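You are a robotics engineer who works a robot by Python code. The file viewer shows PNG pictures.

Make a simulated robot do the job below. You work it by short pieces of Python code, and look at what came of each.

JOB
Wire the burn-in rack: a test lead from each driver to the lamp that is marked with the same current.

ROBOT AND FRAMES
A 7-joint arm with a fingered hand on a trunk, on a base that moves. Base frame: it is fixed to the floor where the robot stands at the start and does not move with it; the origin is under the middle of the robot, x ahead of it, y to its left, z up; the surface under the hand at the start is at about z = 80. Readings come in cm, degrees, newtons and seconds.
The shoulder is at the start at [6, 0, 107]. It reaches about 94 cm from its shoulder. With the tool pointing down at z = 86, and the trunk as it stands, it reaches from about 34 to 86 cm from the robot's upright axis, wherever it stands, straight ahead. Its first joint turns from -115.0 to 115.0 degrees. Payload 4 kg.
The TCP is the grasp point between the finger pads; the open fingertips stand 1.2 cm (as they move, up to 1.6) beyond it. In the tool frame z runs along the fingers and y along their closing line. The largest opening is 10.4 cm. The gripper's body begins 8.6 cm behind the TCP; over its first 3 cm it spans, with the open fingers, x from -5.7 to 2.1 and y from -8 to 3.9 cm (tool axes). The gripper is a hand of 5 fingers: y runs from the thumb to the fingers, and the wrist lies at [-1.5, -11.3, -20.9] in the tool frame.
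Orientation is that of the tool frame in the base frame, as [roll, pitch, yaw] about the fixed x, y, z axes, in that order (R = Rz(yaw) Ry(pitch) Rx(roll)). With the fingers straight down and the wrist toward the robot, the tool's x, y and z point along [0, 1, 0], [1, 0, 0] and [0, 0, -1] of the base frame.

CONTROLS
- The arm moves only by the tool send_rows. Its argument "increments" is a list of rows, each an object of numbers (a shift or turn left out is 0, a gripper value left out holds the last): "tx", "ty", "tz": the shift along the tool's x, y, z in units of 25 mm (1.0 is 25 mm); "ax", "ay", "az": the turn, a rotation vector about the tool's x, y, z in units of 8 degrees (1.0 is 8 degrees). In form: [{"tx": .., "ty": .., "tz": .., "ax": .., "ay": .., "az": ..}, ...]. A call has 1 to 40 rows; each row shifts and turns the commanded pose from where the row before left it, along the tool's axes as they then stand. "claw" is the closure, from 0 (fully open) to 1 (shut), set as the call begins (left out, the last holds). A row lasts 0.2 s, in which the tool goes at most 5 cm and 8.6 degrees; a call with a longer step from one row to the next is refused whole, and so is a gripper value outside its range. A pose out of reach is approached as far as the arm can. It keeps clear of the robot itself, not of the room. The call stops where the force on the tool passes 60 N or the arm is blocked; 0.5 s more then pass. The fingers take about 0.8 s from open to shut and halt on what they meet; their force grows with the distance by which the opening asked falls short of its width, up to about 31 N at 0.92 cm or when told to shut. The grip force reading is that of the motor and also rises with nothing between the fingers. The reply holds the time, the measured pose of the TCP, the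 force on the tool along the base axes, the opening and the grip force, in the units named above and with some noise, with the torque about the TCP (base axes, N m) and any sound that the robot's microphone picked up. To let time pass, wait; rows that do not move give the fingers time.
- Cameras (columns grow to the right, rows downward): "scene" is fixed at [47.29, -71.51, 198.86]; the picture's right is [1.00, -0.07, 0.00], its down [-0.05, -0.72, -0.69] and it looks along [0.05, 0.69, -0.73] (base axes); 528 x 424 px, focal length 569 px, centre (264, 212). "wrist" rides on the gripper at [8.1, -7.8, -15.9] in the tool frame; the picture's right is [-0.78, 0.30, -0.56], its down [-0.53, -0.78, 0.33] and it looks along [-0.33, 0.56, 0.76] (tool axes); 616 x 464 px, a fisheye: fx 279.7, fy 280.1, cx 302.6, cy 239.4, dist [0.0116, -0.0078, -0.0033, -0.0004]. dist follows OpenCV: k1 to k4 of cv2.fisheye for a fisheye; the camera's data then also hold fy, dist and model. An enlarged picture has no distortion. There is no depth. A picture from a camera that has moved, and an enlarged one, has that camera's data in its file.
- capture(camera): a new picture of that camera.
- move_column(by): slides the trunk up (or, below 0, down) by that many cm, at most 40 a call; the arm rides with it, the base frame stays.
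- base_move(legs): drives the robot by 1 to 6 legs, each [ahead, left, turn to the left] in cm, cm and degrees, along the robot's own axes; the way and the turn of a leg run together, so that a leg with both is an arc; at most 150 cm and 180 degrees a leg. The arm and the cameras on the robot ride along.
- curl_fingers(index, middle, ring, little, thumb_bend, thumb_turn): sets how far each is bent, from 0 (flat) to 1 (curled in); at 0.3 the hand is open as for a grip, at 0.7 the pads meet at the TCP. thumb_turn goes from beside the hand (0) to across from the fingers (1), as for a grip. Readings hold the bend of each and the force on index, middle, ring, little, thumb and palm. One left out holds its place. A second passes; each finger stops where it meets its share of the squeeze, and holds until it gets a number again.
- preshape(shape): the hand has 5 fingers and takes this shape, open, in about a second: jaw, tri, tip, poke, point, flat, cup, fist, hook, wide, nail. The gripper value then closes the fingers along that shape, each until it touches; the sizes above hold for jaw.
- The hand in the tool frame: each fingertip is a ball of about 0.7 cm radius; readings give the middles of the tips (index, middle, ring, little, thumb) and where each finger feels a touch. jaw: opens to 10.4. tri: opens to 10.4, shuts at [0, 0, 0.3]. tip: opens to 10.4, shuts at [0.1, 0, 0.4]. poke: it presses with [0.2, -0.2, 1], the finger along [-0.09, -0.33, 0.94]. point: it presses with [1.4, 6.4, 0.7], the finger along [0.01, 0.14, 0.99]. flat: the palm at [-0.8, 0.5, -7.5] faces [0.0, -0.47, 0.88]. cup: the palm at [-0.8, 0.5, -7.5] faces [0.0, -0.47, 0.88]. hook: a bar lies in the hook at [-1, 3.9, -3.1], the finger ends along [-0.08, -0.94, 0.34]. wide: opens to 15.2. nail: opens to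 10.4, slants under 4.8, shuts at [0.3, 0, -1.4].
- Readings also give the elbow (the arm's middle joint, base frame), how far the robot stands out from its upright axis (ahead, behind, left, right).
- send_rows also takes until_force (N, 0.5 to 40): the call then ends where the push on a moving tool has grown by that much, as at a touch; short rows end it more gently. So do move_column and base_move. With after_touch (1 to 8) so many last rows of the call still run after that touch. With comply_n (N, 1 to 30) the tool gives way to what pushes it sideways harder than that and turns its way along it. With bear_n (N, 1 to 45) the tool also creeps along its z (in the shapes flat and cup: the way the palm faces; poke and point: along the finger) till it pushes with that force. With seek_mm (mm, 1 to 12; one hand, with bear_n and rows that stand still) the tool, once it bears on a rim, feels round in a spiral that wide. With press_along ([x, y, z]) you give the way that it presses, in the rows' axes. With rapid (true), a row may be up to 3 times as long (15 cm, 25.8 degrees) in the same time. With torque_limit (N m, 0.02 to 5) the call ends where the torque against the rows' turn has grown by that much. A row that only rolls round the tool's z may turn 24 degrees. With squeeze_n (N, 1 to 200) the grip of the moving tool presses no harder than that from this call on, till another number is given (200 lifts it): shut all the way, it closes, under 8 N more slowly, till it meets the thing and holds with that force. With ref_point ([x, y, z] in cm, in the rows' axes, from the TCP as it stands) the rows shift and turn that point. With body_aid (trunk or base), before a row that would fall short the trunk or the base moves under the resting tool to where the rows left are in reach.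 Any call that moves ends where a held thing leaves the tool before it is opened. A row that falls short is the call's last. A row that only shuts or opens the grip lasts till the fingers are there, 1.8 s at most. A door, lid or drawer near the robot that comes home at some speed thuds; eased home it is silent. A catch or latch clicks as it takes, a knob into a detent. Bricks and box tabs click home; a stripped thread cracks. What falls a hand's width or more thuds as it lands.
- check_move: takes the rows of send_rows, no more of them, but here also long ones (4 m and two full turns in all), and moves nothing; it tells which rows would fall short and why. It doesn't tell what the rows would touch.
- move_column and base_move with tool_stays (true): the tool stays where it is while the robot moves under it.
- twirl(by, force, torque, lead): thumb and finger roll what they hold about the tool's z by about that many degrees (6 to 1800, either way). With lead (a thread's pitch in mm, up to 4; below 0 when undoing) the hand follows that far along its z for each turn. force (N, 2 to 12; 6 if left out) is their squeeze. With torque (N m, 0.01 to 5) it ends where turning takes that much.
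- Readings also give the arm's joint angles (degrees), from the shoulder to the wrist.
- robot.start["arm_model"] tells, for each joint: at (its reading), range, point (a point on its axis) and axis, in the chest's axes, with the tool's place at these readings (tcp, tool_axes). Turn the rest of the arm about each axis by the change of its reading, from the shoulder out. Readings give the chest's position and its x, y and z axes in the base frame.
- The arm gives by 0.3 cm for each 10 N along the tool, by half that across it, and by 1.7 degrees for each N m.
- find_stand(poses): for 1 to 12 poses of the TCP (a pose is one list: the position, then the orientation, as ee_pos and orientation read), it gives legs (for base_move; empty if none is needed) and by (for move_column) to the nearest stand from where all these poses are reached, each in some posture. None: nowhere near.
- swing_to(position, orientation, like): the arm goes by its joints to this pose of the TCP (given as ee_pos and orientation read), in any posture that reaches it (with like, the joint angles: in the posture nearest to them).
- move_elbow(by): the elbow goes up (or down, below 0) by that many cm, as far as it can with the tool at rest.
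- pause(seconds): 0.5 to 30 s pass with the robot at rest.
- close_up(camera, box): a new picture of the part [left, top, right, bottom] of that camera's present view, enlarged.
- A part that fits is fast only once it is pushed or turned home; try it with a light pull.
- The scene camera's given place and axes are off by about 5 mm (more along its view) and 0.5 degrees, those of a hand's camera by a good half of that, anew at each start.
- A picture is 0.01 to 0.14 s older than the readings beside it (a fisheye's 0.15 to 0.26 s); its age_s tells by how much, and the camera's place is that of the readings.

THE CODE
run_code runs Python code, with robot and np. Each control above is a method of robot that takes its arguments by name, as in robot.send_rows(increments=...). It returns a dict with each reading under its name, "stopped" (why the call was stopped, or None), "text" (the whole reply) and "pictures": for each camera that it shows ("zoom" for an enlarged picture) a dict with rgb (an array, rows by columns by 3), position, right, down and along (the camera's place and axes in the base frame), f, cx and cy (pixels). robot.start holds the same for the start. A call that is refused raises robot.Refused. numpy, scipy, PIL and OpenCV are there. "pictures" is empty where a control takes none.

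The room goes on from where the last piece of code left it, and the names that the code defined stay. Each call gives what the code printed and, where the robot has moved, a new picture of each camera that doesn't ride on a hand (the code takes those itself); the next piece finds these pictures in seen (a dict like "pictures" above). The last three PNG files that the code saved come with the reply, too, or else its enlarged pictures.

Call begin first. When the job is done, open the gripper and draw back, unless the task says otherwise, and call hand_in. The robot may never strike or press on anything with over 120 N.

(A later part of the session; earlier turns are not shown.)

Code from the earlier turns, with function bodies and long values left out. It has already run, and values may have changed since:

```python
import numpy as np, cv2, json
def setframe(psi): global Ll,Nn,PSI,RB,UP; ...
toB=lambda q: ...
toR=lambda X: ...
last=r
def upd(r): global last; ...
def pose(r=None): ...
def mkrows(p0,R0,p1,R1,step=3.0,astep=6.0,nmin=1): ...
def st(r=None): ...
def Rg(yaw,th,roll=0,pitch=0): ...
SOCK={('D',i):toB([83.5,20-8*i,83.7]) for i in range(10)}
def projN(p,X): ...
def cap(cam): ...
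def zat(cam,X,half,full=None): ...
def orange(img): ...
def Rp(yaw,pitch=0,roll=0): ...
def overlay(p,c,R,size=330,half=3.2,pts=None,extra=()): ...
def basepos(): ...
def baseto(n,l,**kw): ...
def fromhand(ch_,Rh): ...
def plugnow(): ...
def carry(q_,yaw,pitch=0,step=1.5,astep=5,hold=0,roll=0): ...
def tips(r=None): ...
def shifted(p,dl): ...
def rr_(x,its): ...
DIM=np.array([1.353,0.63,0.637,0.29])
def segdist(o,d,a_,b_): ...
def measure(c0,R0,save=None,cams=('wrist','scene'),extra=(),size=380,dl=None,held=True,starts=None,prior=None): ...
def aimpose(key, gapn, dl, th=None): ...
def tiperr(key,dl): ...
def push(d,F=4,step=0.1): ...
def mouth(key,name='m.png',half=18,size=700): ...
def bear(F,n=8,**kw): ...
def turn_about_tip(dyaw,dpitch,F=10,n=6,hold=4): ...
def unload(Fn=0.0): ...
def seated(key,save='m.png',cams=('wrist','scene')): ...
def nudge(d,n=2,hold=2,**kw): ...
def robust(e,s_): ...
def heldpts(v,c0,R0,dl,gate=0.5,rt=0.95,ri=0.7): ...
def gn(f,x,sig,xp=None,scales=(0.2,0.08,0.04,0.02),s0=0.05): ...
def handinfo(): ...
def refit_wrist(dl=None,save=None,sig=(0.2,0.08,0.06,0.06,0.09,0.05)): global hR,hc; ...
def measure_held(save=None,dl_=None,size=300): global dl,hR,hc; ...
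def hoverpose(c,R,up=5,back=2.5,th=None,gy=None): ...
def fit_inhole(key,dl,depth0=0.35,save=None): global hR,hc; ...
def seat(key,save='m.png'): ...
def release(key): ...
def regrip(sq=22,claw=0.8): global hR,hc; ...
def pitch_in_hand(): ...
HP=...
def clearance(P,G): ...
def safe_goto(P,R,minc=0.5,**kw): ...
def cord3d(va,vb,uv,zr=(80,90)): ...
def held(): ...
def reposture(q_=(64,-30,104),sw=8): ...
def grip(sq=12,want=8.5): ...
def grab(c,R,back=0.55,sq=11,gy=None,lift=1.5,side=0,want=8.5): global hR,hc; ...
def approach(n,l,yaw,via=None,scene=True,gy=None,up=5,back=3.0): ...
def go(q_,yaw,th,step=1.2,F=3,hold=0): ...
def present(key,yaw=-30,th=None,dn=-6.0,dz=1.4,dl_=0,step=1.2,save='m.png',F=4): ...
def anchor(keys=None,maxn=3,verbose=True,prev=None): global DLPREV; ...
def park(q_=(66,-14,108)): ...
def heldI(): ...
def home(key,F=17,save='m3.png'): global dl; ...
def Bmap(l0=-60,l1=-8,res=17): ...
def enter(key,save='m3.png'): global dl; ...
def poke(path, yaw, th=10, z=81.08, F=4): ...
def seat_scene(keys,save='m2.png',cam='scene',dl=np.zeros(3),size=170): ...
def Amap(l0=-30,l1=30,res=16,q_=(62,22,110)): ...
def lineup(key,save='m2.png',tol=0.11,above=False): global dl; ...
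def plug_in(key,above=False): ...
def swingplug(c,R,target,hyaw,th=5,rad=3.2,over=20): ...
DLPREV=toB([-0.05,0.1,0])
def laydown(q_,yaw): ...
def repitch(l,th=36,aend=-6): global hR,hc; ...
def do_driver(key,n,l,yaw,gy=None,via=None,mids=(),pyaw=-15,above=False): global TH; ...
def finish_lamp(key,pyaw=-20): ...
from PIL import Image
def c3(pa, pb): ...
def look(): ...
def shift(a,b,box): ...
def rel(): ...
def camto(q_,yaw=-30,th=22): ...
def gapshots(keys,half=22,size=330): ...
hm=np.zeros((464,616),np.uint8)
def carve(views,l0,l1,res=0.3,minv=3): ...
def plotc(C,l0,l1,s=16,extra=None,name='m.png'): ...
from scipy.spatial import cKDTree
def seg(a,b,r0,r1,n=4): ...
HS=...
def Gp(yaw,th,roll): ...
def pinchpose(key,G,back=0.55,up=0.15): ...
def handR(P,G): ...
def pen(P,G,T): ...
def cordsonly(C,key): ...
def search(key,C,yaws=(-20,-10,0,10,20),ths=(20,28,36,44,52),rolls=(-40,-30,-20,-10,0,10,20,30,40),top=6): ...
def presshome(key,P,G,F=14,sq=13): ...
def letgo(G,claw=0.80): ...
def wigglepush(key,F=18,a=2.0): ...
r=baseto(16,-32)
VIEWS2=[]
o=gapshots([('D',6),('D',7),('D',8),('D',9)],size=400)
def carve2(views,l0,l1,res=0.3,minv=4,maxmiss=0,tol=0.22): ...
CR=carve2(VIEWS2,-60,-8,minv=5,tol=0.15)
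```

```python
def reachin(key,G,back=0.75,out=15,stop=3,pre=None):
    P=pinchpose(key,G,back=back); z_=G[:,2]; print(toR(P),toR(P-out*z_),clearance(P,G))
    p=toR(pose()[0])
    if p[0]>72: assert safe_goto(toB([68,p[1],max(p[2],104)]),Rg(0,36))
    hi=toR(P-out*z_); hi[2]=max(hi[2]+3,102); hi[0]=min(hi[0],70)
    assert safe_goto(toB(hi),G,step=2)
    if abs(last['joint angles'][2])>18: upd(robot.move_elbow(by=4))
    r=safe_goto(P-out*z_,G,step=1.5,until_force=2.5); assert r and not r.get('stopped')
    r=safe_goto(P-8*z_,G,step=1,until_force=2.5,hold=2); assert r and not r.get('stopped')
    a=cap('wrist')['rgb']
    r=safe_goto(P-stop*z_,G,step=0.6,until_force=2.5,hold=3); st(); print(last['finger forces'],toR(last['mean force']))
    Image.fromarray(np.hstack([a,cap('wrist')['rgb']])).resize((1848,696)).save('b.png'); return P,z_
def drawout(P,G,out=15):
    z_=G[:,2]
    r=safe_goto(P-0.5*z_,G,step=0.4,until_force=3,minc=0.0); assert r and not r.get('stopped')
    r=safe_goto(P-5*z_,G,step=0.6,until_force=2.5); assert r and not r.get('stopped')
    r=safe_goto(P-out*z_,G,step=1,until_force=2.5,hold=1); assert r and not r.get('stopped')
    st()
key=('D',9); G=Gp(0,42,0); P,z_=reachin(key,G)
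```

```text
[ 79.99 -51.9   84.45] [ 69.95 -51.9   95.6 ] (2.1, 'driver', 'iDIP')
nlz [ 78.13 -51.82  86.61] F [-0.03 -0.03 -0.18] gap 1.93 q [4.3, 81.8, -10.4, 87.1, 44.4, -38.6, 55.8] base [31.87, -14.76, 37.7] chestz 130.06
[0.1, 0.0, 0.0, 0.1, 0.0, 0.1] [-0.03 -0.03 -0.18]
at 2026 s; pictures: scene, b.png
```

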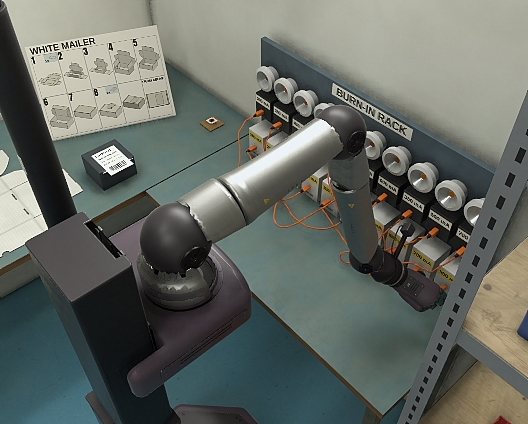

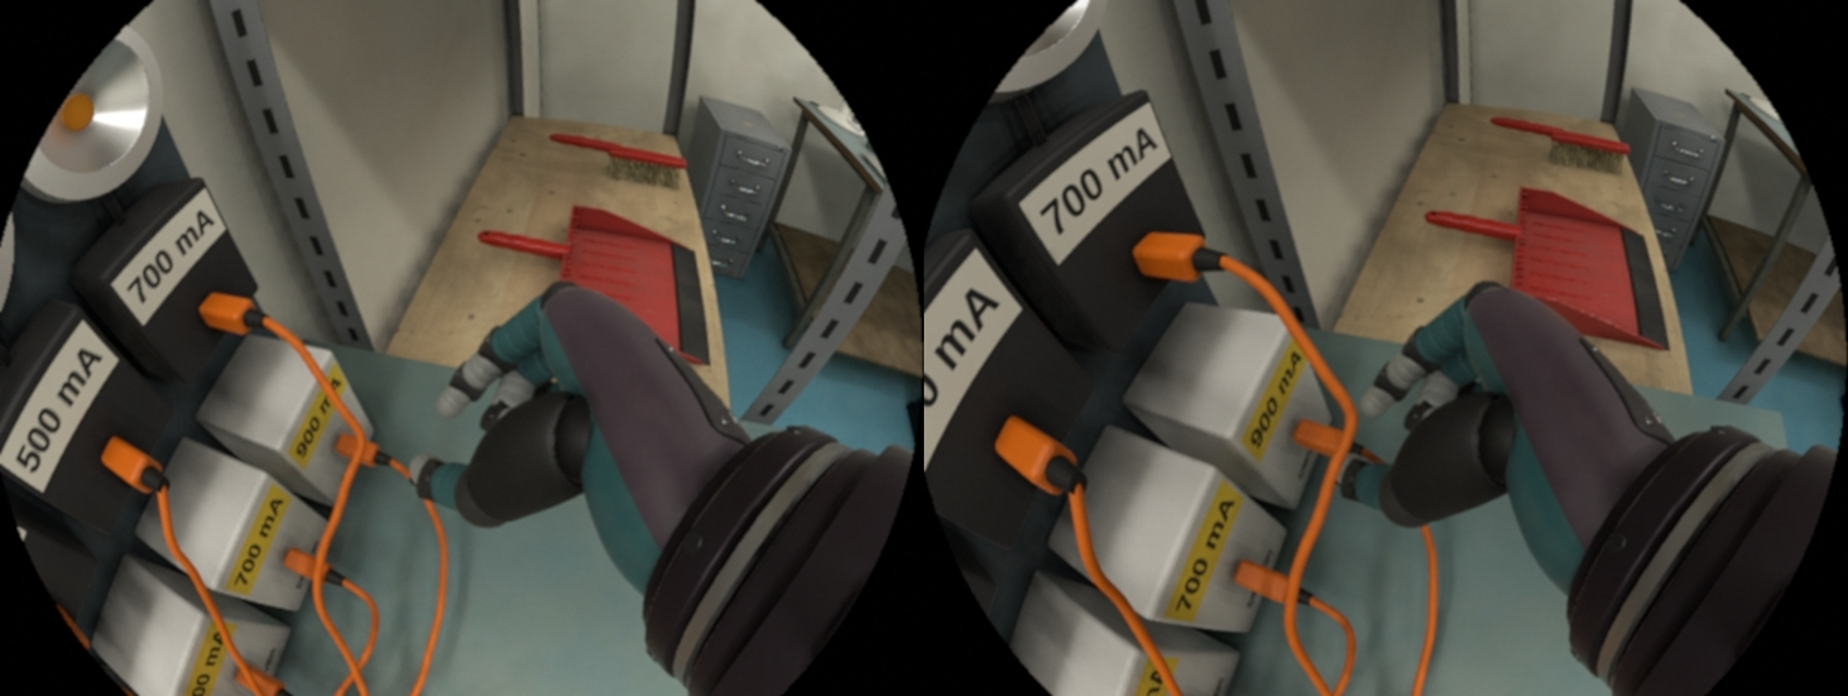

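```python
def checkpred(keys,save='m3.png'):
    full=cap('wrist'); ims=[]
    for k in keys:
        c0=SOCK[k]-DIM[0]*Nn; v=zat('wrist',c0,50,full)
        if v is not None: ims.append(overlay(shifted(v,DLPREV),c0,Rp(0),300))
    Image.fromarray(np.hstack(ims)).save(save)
checkpred([('D',9),('D',8),('L',9),('L',8)])
```

```text
at 2026 s; pictures: m3.png
```

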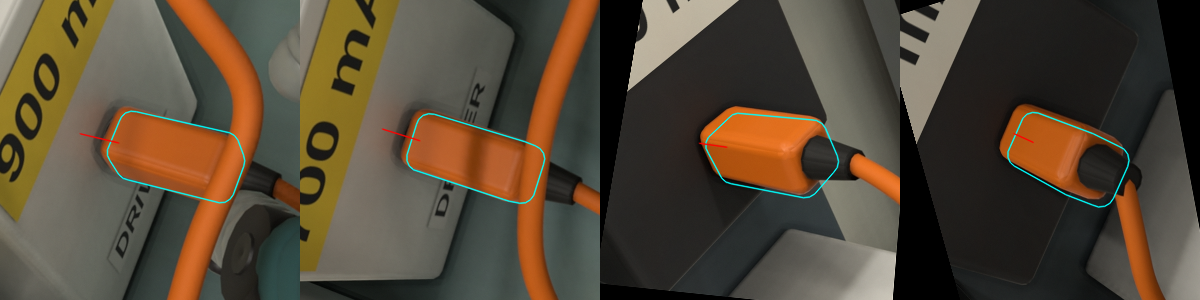

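```python
ok=presshome(key,P+0.1*Nn,G,F=15); print(ok)
```

```text
nlz [ 80.06 -51.85  84.54] F [ 0.08 -0.35 -0.16] gap 1.93 q [3.6, 85.6, -11.2, 80.8, 47.8, -36.2, 53.3] base [31.87, -14.76, 37.7] chestz 129.81
[0.0, 0.0, 0.0, 0.1, 0.1, 0.0]
ff [13.0, 0.0, 0.1, 0.0, 12.2, 0.0] [ 0.47 -0.54  0.11] 0.89
moved [ 0.39 -0.16 -0.04] F [-13.65  -0.91   2.2 ] [14.0, 0.1, 0.1, 0.1, 12.6, 0.2]
True
at 2033 s; pictures: scene, m2.png
```

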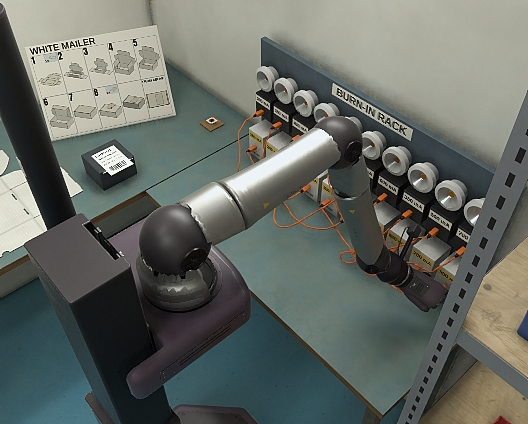

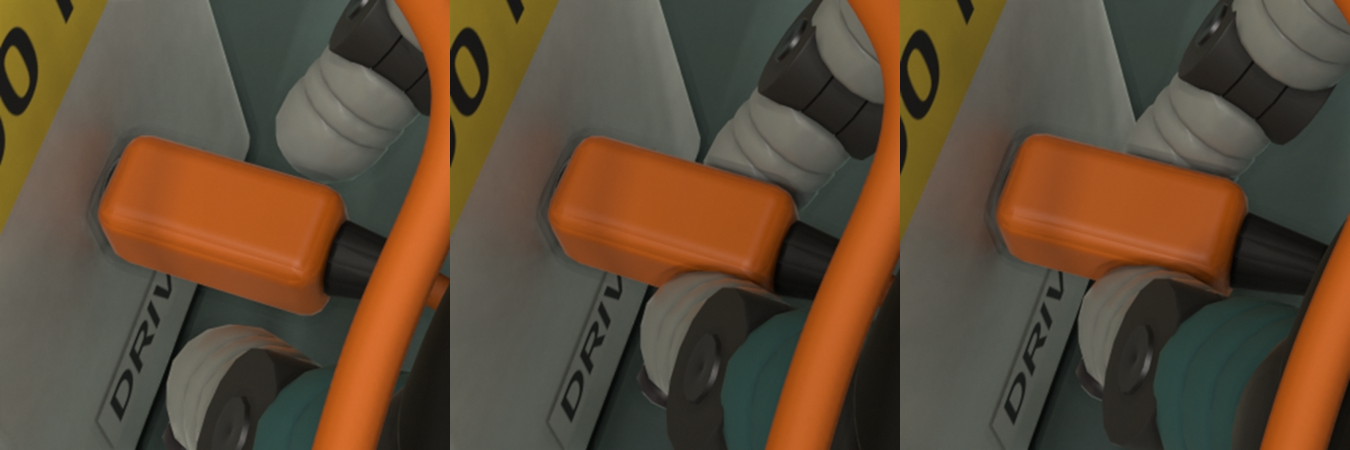

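```python
wigglepush(key,17,a=1.8)
letgo(G); drawout(P,G)
key=('D',8); G=Gp(0,45,5); P,z_=reachin(key,G)
```

```text
moved [ 0.58 -0.03 -0.05] F [-16.2    0.03   2.4 ] [13.6, 0.1, 0.0, 0.1, 13.4, 0.0]
eased [-2.21 -1.58 -0.1 ]
nlz [ 69.99 -51.8   95.71] F [-0.04  0.28 -0.5 ] gap 2.15 q [6.3, 64.6, -10.4, 112.1, 33.2, -45.1, 63.5] base [31.87, -14.76, 37.7] chestz 129.78
[ 79.98 -43.93  84.45] [ 69.37 -44.86  95.02] (2.1, 'driver', 'iDIP')
nlz [ 77.88 -43.91  86.76] F [ 0.12 -0.03 -0.03] gap 2.15 q [-0.5, 80.0, -5.2, 91.5, 46.6, -42.5, 60.1] base [31.87, -14.76, 37.7] chestz 129.87
[0.1, 0.0, 0.0, 0.0, 0.1, 0.0] [ 0.12 -0.03 -0.03]
at 2060 s; pictures: scene, m2.png, m3.png, b.png
```

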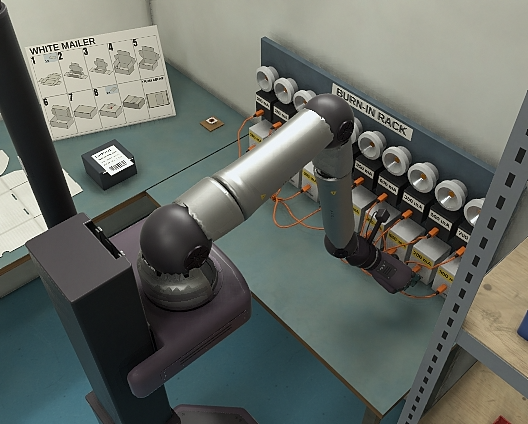

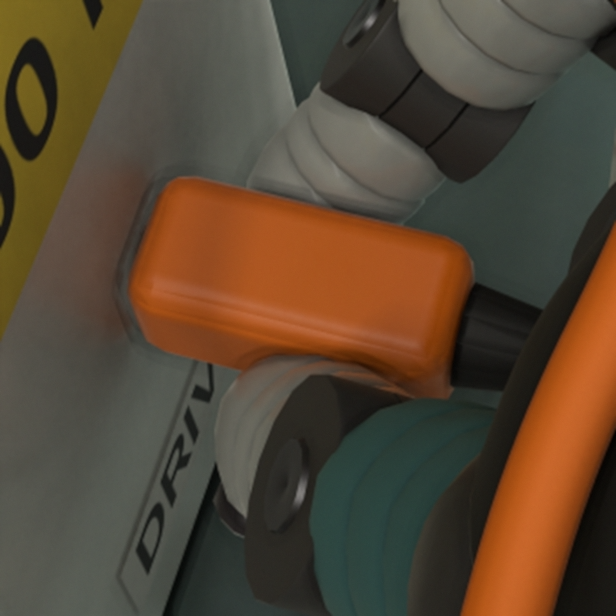

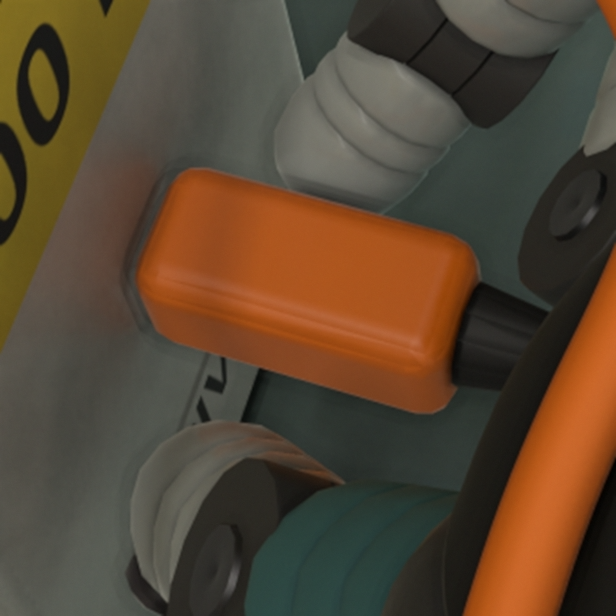

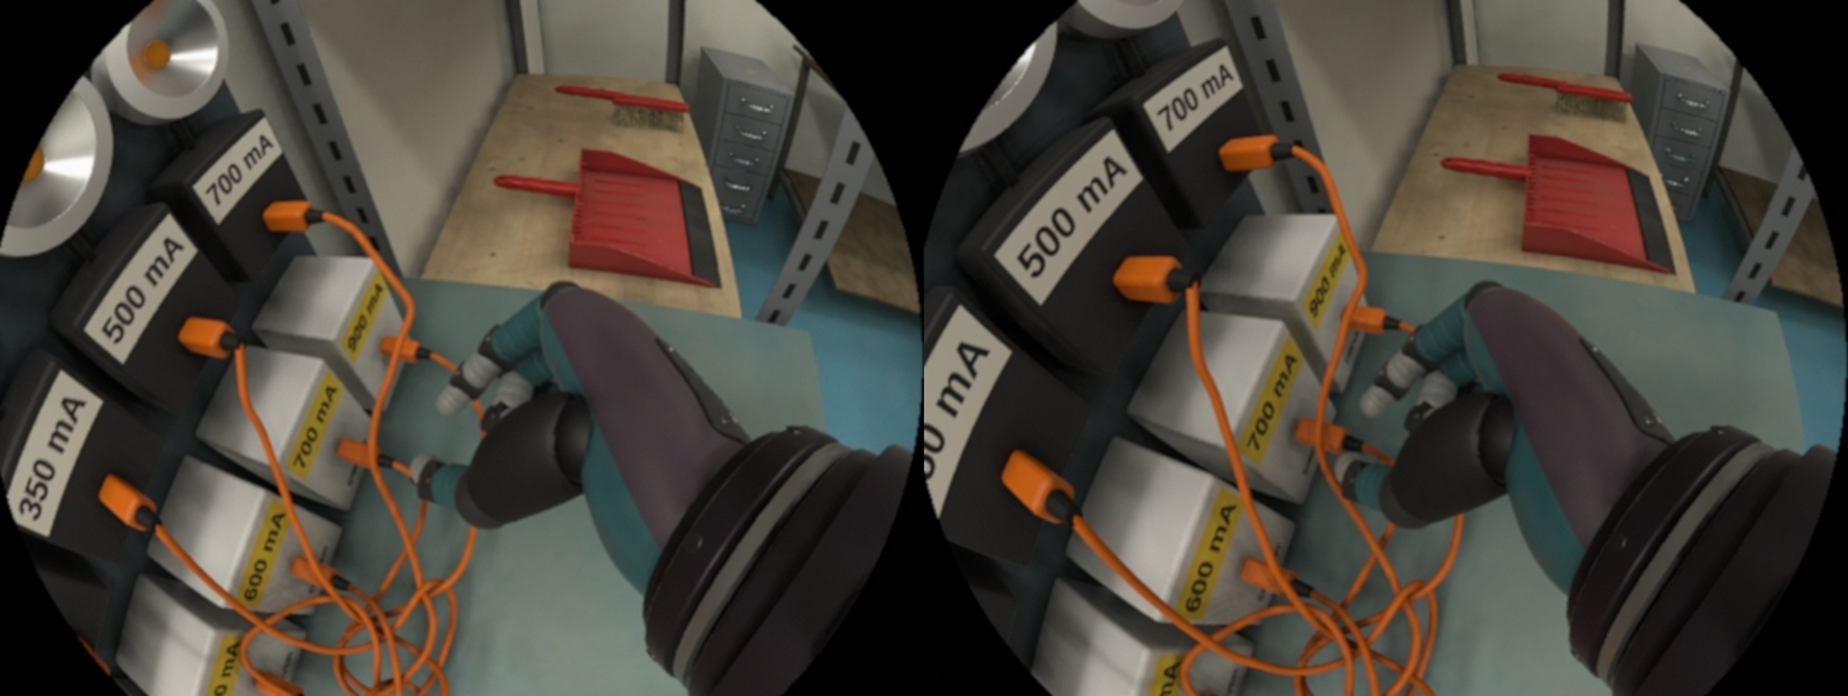

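```python
ok=presshome(key,P+0.0*Nn,G,F=14); print(ok)
if ok:
    import shutil; shutil.copy('m2.png','a.png'); wigglepush(key,17,a=1.8)
```

```text
nlz [ 80.01 -43.93  84.31] F [ 0.1  -0.24  0.4 ] gap 2.16 q [-1.2, 84.9, -6.3, 83.9, 49.3, -40.0, 57.9] base [31.87, -14.76, 37.7] chestz 130.12
[0.0, 0.0, 0.0, 0.0, 0.1, 0.0]
ff [14.2, 0.0, 0.1, 0.0, 13.7, 0.1] [ 0.11 -1.58  0.77] 0.49
moved [ 0.41  0.06 -0.24] F [-14.72  -0.34   4.3 ] [15.2, 0.0, 0.0, 0.0, 14.9, 0.0]
True
moved [0.2  0.06 0.03] F [-17.67  -0.74   3.3 ] [15.1, 0.1, 0.0, 0.1, 14.9, 0.1]
at 2069 s; pictures: scene, a.png, m2.png
```

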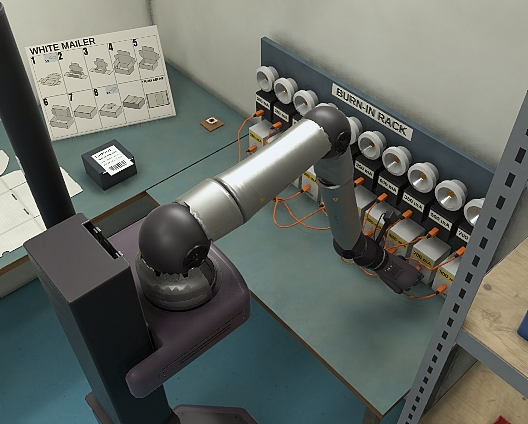

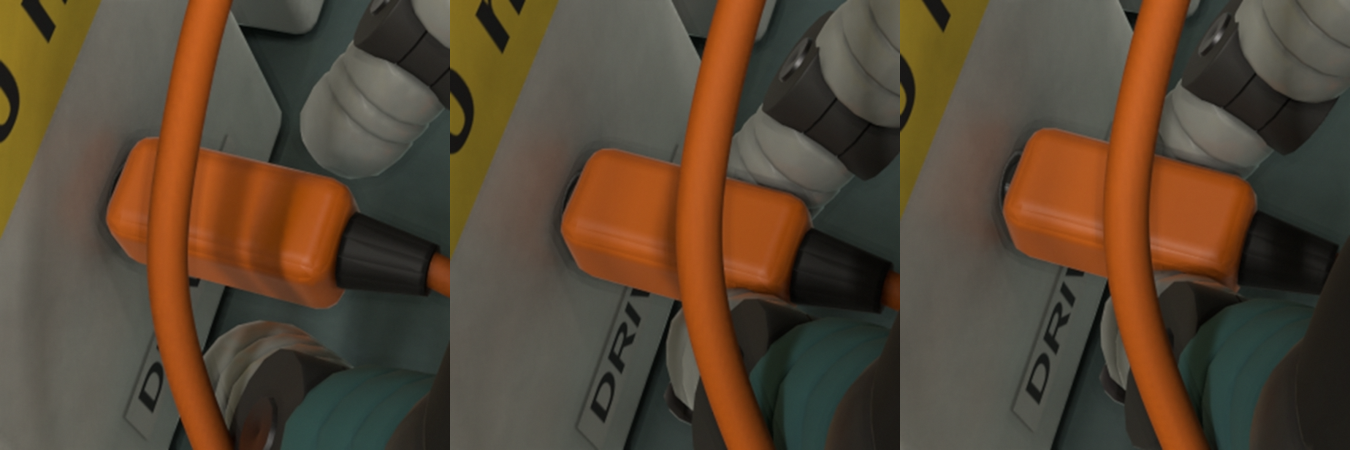

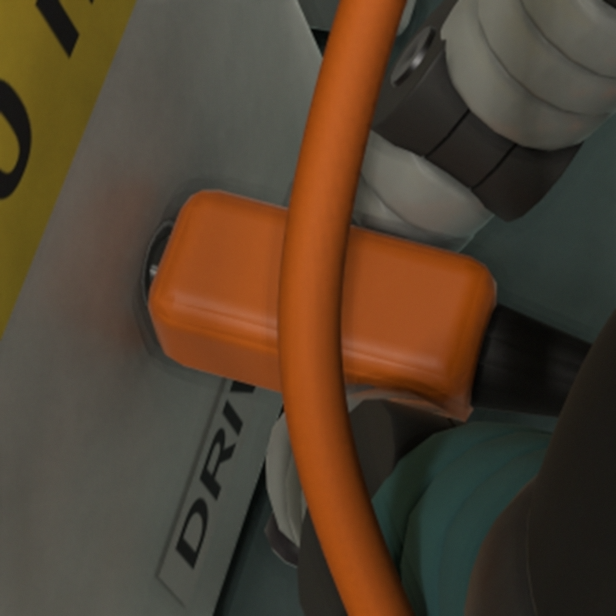

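```python
for k in range(3):
    p,G_=pose(); rows=mkrows(p,G_,p+0.16*UP,G_,nmin=2)+[{}]*4
    r=upd(robot.send_rows(increments=rows,bear_n=16,press_along=[float(x) for x in G_.T@Nn])); F=toR(r['ft_force']); print('moved',toR(pose()[0]-p),'F',F,r['finger forces'])
    if F[2]<0.5 or pose()[0]@Nn>81.3: break
Image.fromarray(zat('wrist',SOCK[key]-1.3*Nn,34)['rgb']).save('m2.png'); st()
```

```text
moved [-0.05 -0.15 -0.07] F [-15.12  -0.54  -0.5 ] [14.9, 0.1, 0.0, 0.0, 14.4, 0.1]
nlz [ 80.64 -44.19  84.13] F [-15.73  -0.15   0.14] gap 0.46 q [-1.4, 85.2, -6.7, 81.8, 51.9, -38.1, 55.1] base [31.87, -14.76, 37.7] chestz 130.1
at 2070 s; pictures: scene, m2.png
```

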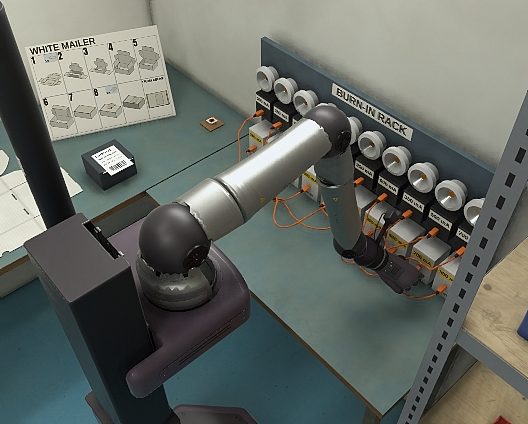

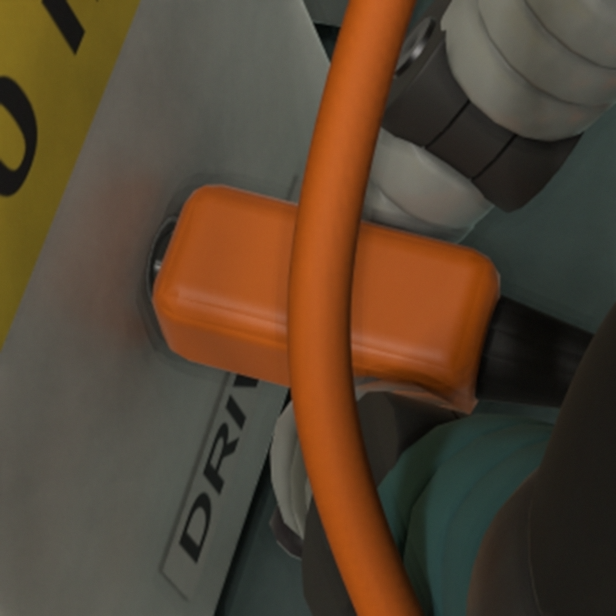

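```python
for k in range(3):
    p,G_=pose(); rows=mkrows(p,G_,p+0.14*UP,G_,nmin=2)+[{}]*4
    r=upd(robot.send_rows(increments=rows,bear_n=17,press_along=[float(x) for x in G_.T@Nn])); F=toR(r['ft_force']); print('moved',toR(pose()[0]-p),'F',F,r['finger forces'])
    seat(key,'m3.png')
    if F[2]<-2.5 or pose()[0]@Nn>81.3: break
Image.fromarray(zat('wrist',SOCK[key]-1.3*Nn,34)['rgb']).save('m2.png'); st()
```

```text
moved [ 0.04 -0.    0.3 ] F [-16.17  -0.75  -1.1 ] [14.9, 0.0, 0.1, 0.0, 14.2, 0.1]
anchor [ 0.07 -0.04 -0.01] [] []
SEAT ('D', 8) depth 1.04 [0.5 5.7 0.9] 199 300
moved [0.14 0.05 0.07] F [-17.01  -1.36  -0.4 ] [15.2, 0.1, 0.0, 0.1, 14.1, 0.1]
anchor [ 0.07 -0.04 -0.01] [] []
SEAT ('D', 8) depth 1.09 [1.3 3.8 1.6] 197 300
moved [ 0.05 -0.12  0.06] F [-16.55  -1.59  -1.1 ] [15.2, 0.0, 0.0, 0.1, 13.8, 0.1]
anchor [ 0.07 -0.04 -0.01] [] []
SEAT ('D', 8) depth 1.09 [1.9 1.5 1. ] 197 300
nlz [ 80.86 -44.27  84.56] F [-15.84  -1.4   -1.36] gap 0.45 q [-1.4, 84.8, -6.7, 81.8, 52.5, -37.6, 54.3] base [31.87, -14.76, 37.7] chestz 130.1
at 2075 s; pictures: scene, m3.png, m2.png
```

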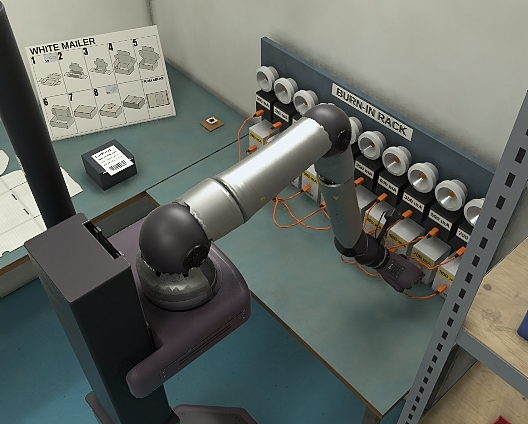

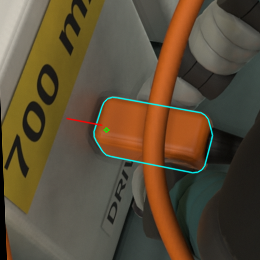

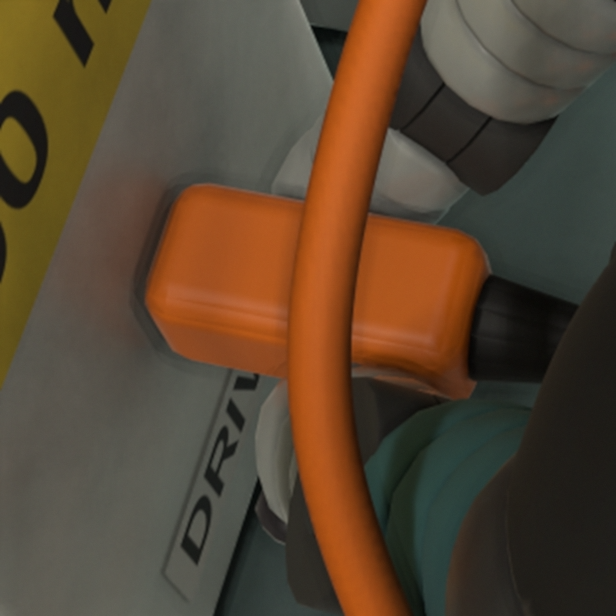

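```python
letgo(G); drawout(P,G)
assert safe_goto(toB([66,-36,102]),Rg(0,40))
V3=[]
for q_,yaw,th in (((66,-34,99),10,45),((70,-26,100),-10,35),((66,-20,101),-35,45)):
    assert safe_goto(toB(q_),Rg(yaw,th),hold=3); V3.append(zat('wrist',toB([78,-28,88]),130))
Image.fromarray(np.hstack([v['rgb'] for v in V3])).save('a.png')
```

```text
eased [-3.47 -1.75 -2.1 ]
nlz [ 69.55 -44.85  95.04] F [0.4 0.2 0. ] gap 2.1 q [1.2, 65.4, -5.4, 115.1, 37.7, -49.4, 68.9] base [31.87, -14.76, 37.7] chestz 130.05
at 2092 s; pictures: scene, m3.png, a.png
```

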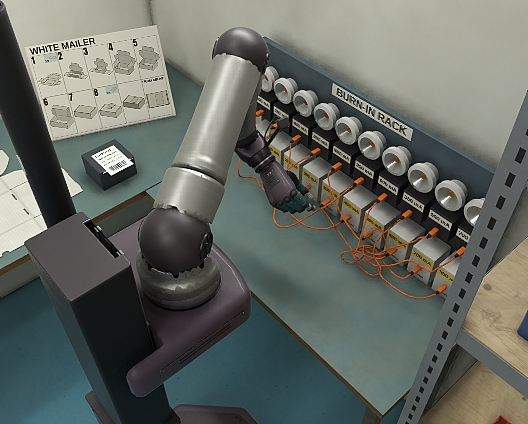

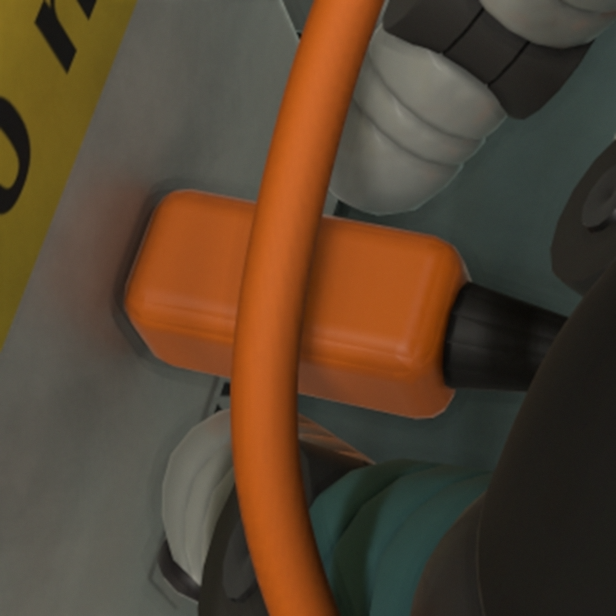

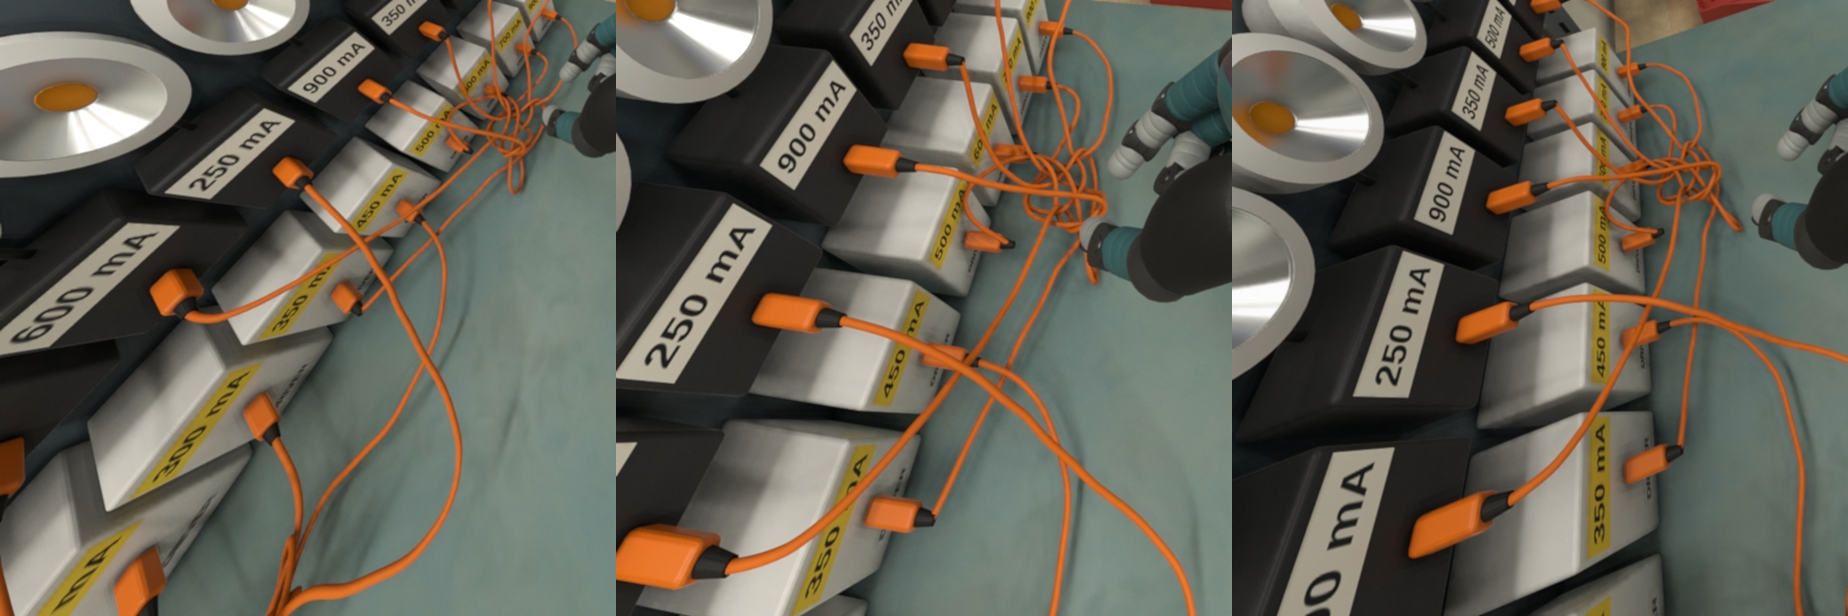

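```python
def poly(pts,d=0.3):
    pts=np.array(pts,float); s=np.r_[0,np.cumsum(np.linalg.norm(np.diff(pts,axis=0),axis=1))]; t=np.arange(0,s[-1],d)
    return np.stack([np.interp(t,s,pts[:,i]) for i in range(3)],1)
CD={'L4':poly([(81.3,-12.2,96),(79.5,-13.5,95),(78,-17,93),(76.5,-22,90.5),(75.7,-26,88.3),(75.5,-30,86.8)]),
'L6':poly([(81.3,-28.2,96),(78,-29,94.5),(75,-30.3,92),(72.5,-31.5,89.5),(71.5,-31.5,87)]),
'D4':poly([(78.5,-12.5,84),(77,-20,83.7),(75.5,-25,83.6),(74.3,-29.5,83.5)]),
'L5':poly([(81.3,-20.2,96),(78,-19.7,94.8),(75,-18.7,93),(71,-15.7,90.3),(68,-14,88)]),
'D5':poly([(82,-20.2,84.5),(78.5,-20.2,84),(75,-19.5,84),(72,-15,83)]),
'own':poly([(80.5,-28.7,85.6),(81.8,-29.7,86.7),(82,-31.5,87.3),(80.5,-34,87)]),
'knot':CR[(CR[:,1]<-30.3)&(CR[:,1]>-38)&(CR[:,0]<79)&(CR[:,2]<87.5)]}
TR={k:cKDTree(v) for k,v in CD.items()}
key=('D',6); res=[]
for y in (-30,-20,-10,0,10):
    for t in (20,26,32,38,44,50,56):
        for ro in (-60,-50,-40,-30,-20,-10,0):
            G=Gp(y,t,ro); P=pinchpose(key,G,back=0.8); cl=clearance(P+0.3*Nn,G)
            if cl[0]<0.5 or (handR(P,G)[:,2]-HS[:,3]).min()<80.9: continue
            d={k:round(float(pen(P,G,T).max()),1) for k,T in TR.items()}; s=sum((pen(P,G,T)**2).sum() for T in TR.values())
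            res.append((round(float(s),1),y,t,ro,d,cl[0]))
res.sort(key=lambda r:r[0]); [print(r) for r in res[:14]]
G=Gp(*res[0][1:4]); plotc(np.vstack(list(CD.values())),-42,-8,s=24,extra=handR(pinchpose(key,G,back=0.8),G),name='a.png')
```

```text
(2.0, -30, 44, -30, {'L4': 0.5, 'L6': 0.0, 'D4': 0.4, 'L5': 0.3, 'D5': 0.8, 'own': 0.0, 'knot': 0.0}, 0.6)
(3.1, -30, 50, -20, {'L4': 0.6, 'L6': 0.0, 'D4': 0.4, 'L5': 1.1, 'D5': 0.0, 'own': 0.0, 'knot': 0.0}, 0.8)
(3.5, -20, 32, 0, {'L4': 0.8, 'L6': 0.3, 'D4': 0.0, 'L5': 1.0, 'D5': 0.0, 'own': 0.0, 'knot': 0.5}, 0.9)
(4.3, 10, 20, -20, {'L4': 0.9, 'L6': 0.3, 'D4': 0.0, 'L5': 1.0, 'D5': 0.0, 'own': 0.1, 'knot': 0.6}, 0.9)
(4.5, -20, 44, -30, {'L4': 0.7, 'L6': 0.0, 'D4': 0.3, 'L5': 1.7, 'D5': 0.1, 'own': 0.0, 'knot': 0.0}, 1.3)
(4.6, -30, 56, -20, {'L4': 0.9, 'L6': 0.0, 'D4': 0.8, 'L5': 0.7, 'D5': 1.0, 'own': 0.0, 'knot': 0.0}, 1.0)
(5.0, -30, 44, -20, {'L4': 0.7, 'L6': 0.0, 'D4': 0.2, 'L5': 1.9, 'D5': 0.0, 'own': 0.0, 'knot': 0.0}, 0.6)
(5.8, -20, 38, 0, {'L4': 1.0, 'L6': 0.0, 'D4': 0.0, 'L5': 1.0, 'D5': 0.0, 'own': 0.0, 'knot': 0.6}, 1.1)
(5.8, -20, 50, -30, {'L4': 0.3, 'L6': 0.0, 'D4': 0.4, 'L5': 1.8, 'D5': 0.6, 'own': 0.0, 'knot': 0.2}, 1.5)
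(6.9, -20, 38, -30, {'L4': 1.0, 'L6': 0.0, 'D4': 0.0, 'L5': 1.8, 'D5': 0.0, 'own': 0.0, 'knot': 0.0}, 1.1)
(7.0, -20, 50, 0, {'L4': 1.1, 'L6': 0.0, 'D4': 0.1, 'L5': 1.6, 'D5': 0.0, 'own': 0.0, 'knot': 0.6}, 1.5)
(7.4, 10, 26, -20, {'L4': 1.1, 'L6': 0.3, 'D4': 0.0, 'L5': 0.2, 'D5': 0.0, 'own': 0.0, 'knot': 0.9}, 1.0)
(7.5, 10, 32, -30, {'L4': 1.0, 'L6': 0.0, 'D4': 0.0, 'L5': 1.6, 'D5': 0.0, 'own': 0.2, 'knot': 1.0}, 1.2)
(7.6, -10, 26, -10, {'L4': 0.8, 'L6': 0.0, 'D4': 0.0, 'L5': 1.4, 'D5': 0.0, 'own': 0.0, 'knot': 1.0}, 0.7)
at 2092 s; pictures: a.png
```

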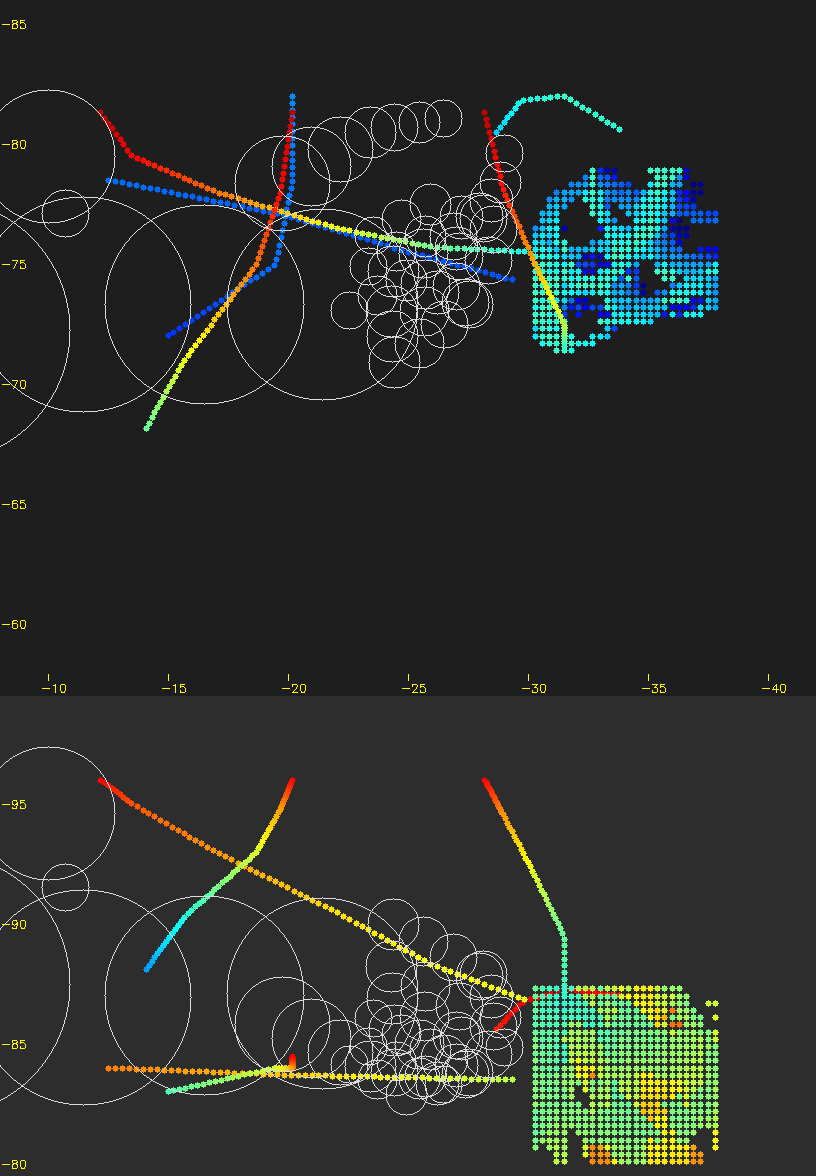

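```python
key=('D',6); G=Gp(0,26,-12)
upd(robot.send_rows(increments=[{}]*3,claw=0.81))
P,z_=reachin(key,G,back=0.7,out=18,stop=4)
Image.fromarray(zat('scene',toB([76,-28,90]),60)['rgb']).save('a.png')
```

```text
[ 80.09 -27.85  84.48] [ 72.2  -24.48 100.3 ] (1.6, 'driver', 'iDIP')
nlz [ 78.45 -27.11  88.11] F [-0.09 -0.15  0.33] gap 2.03 q [-18.2, 81.2, 5.8, 74.2, 98.0, -60.6, 3.1] base [31.87, -14.76, 37.7] chestz 129.97
[0.1, 0.1, 0.0, 0.0, 0.0, 0.0] [-0.09 -0.15  0.33]
at 2104 s; pictures: scene, b.png, a.png
```

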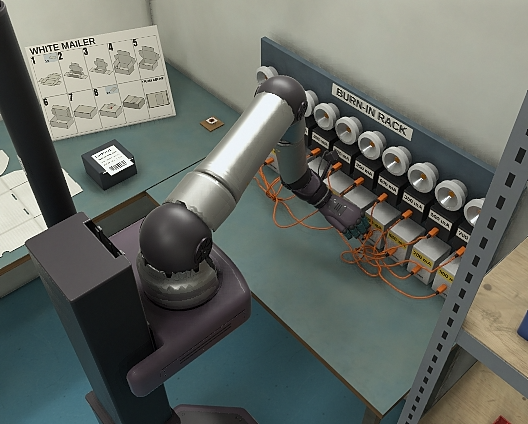

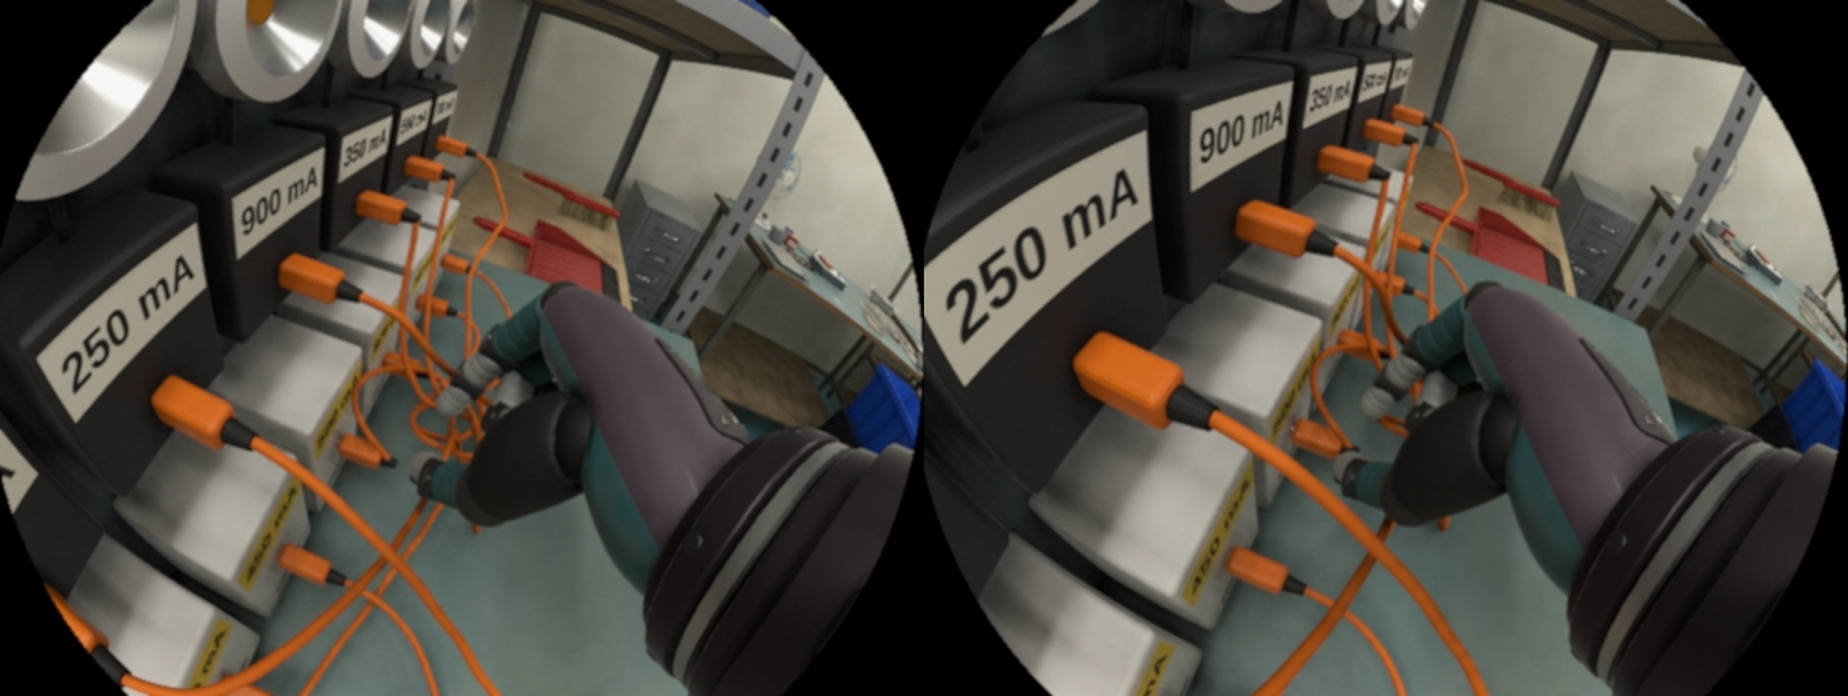

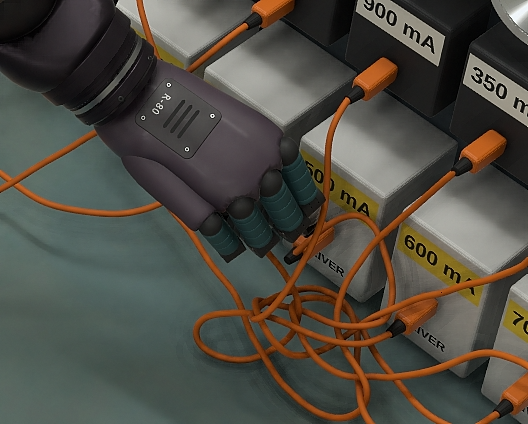

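```python
print('cam',toR(P+G@HP[0,:3]))
P=P+0.12*UP
ok=presshome(key,P,G,F=14); print(ok)
```

```text
cam [ 80.32 -15.74 101.02]
nlz [ 80.09 -27.85  84.66] F [0.21 0.38 0.69] gap 1.99 q [-17.8, 87.5, 4.8, 66.1, 98.9, -59.9, 0.5] base [31.87, -14.76, 37.7] chestz 129.81
[0.0, 0.1, 0.1, 0.1, 0.0, 0.0]
ff [13.0, 0.0, 0.0, 0.0, 11.0, 0.0] [-1.45 -0.94  0.22] 0.88
moved [ 0.56 -0.02 -0.09] F [-12.68  -2.28   0.7 ] [13.9, 0.1, 0.1, 0.1, 12.1, 0.0]
True
at 2112 s; pictures: scene, m2.png
```

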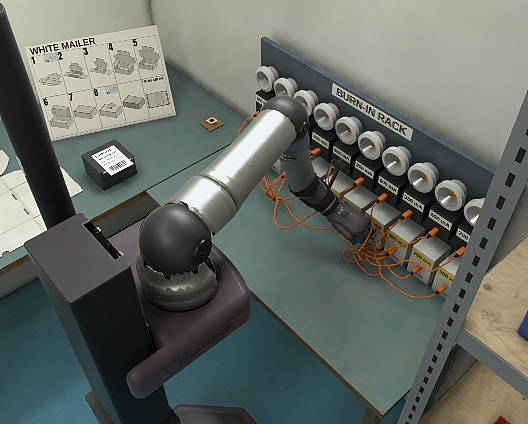

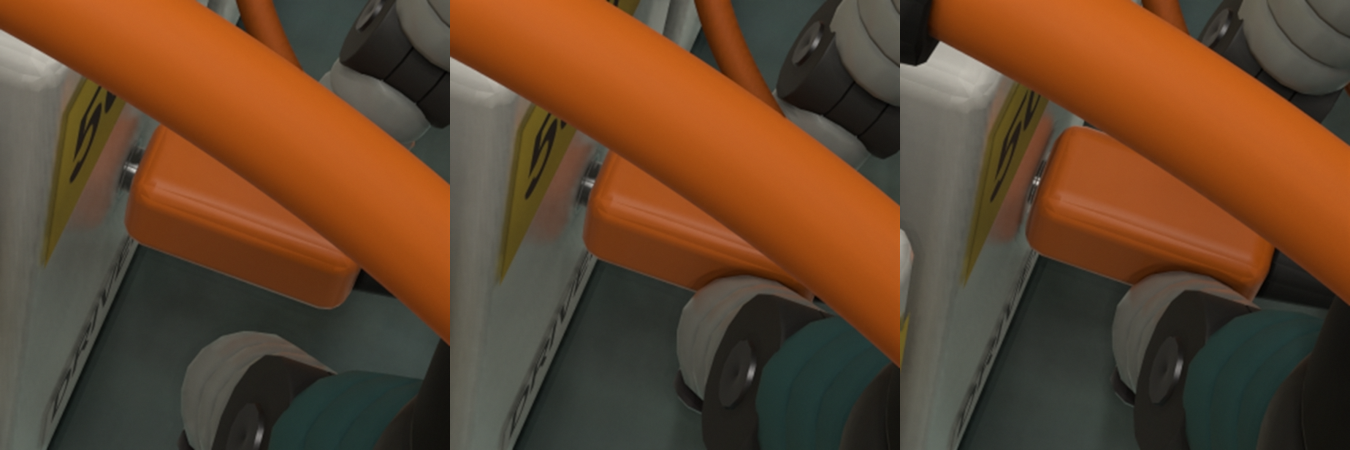

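```python
p,G_=pose(); rows=mkrows(p,G_,p+toB([0,-0.12,0.03]),G_,nmin=2)+[{}]*3
r=upd(robot.send_rows(increments=rows,bear_n=16,press_along=[float(x) for x in G_.T@Nn])); print('moved',toR(pose()[0]-p),'F',toR(r['ft_force']),r['finger forces'])
Image.fromarray(zat('wrist',SOCK[key]-1.3*Nn,34)['rgb']).save('a.png')
if pose()[0]@Nn<81.0: wigglepush(key,16,a=1.5)
st()
```

```text
moved [ 0.19 -0.02 -0.03] F [-14.2   -0.48   2.1 ] [13.7, 0.0, 0.1, 0.0, 13.0, 0.0]
moved [0.25 0.07 0.08] F [-15.52  -0.23   2.4 ] [12.8, 0.0, 0.0, 0.0, 13.4, 0.0]
nlz [ 80.91 -27.83  84.48] F [-14.91  -0.26   2.17] gap 0.87 q [-16.9, 88.6, 5.6, 62.8, 99.9, -60.6, -2.9] base [31.86, -14.76, 37.7] chestz 129.81
at 2116 s; pictures: scene, a.png, m2.png
```

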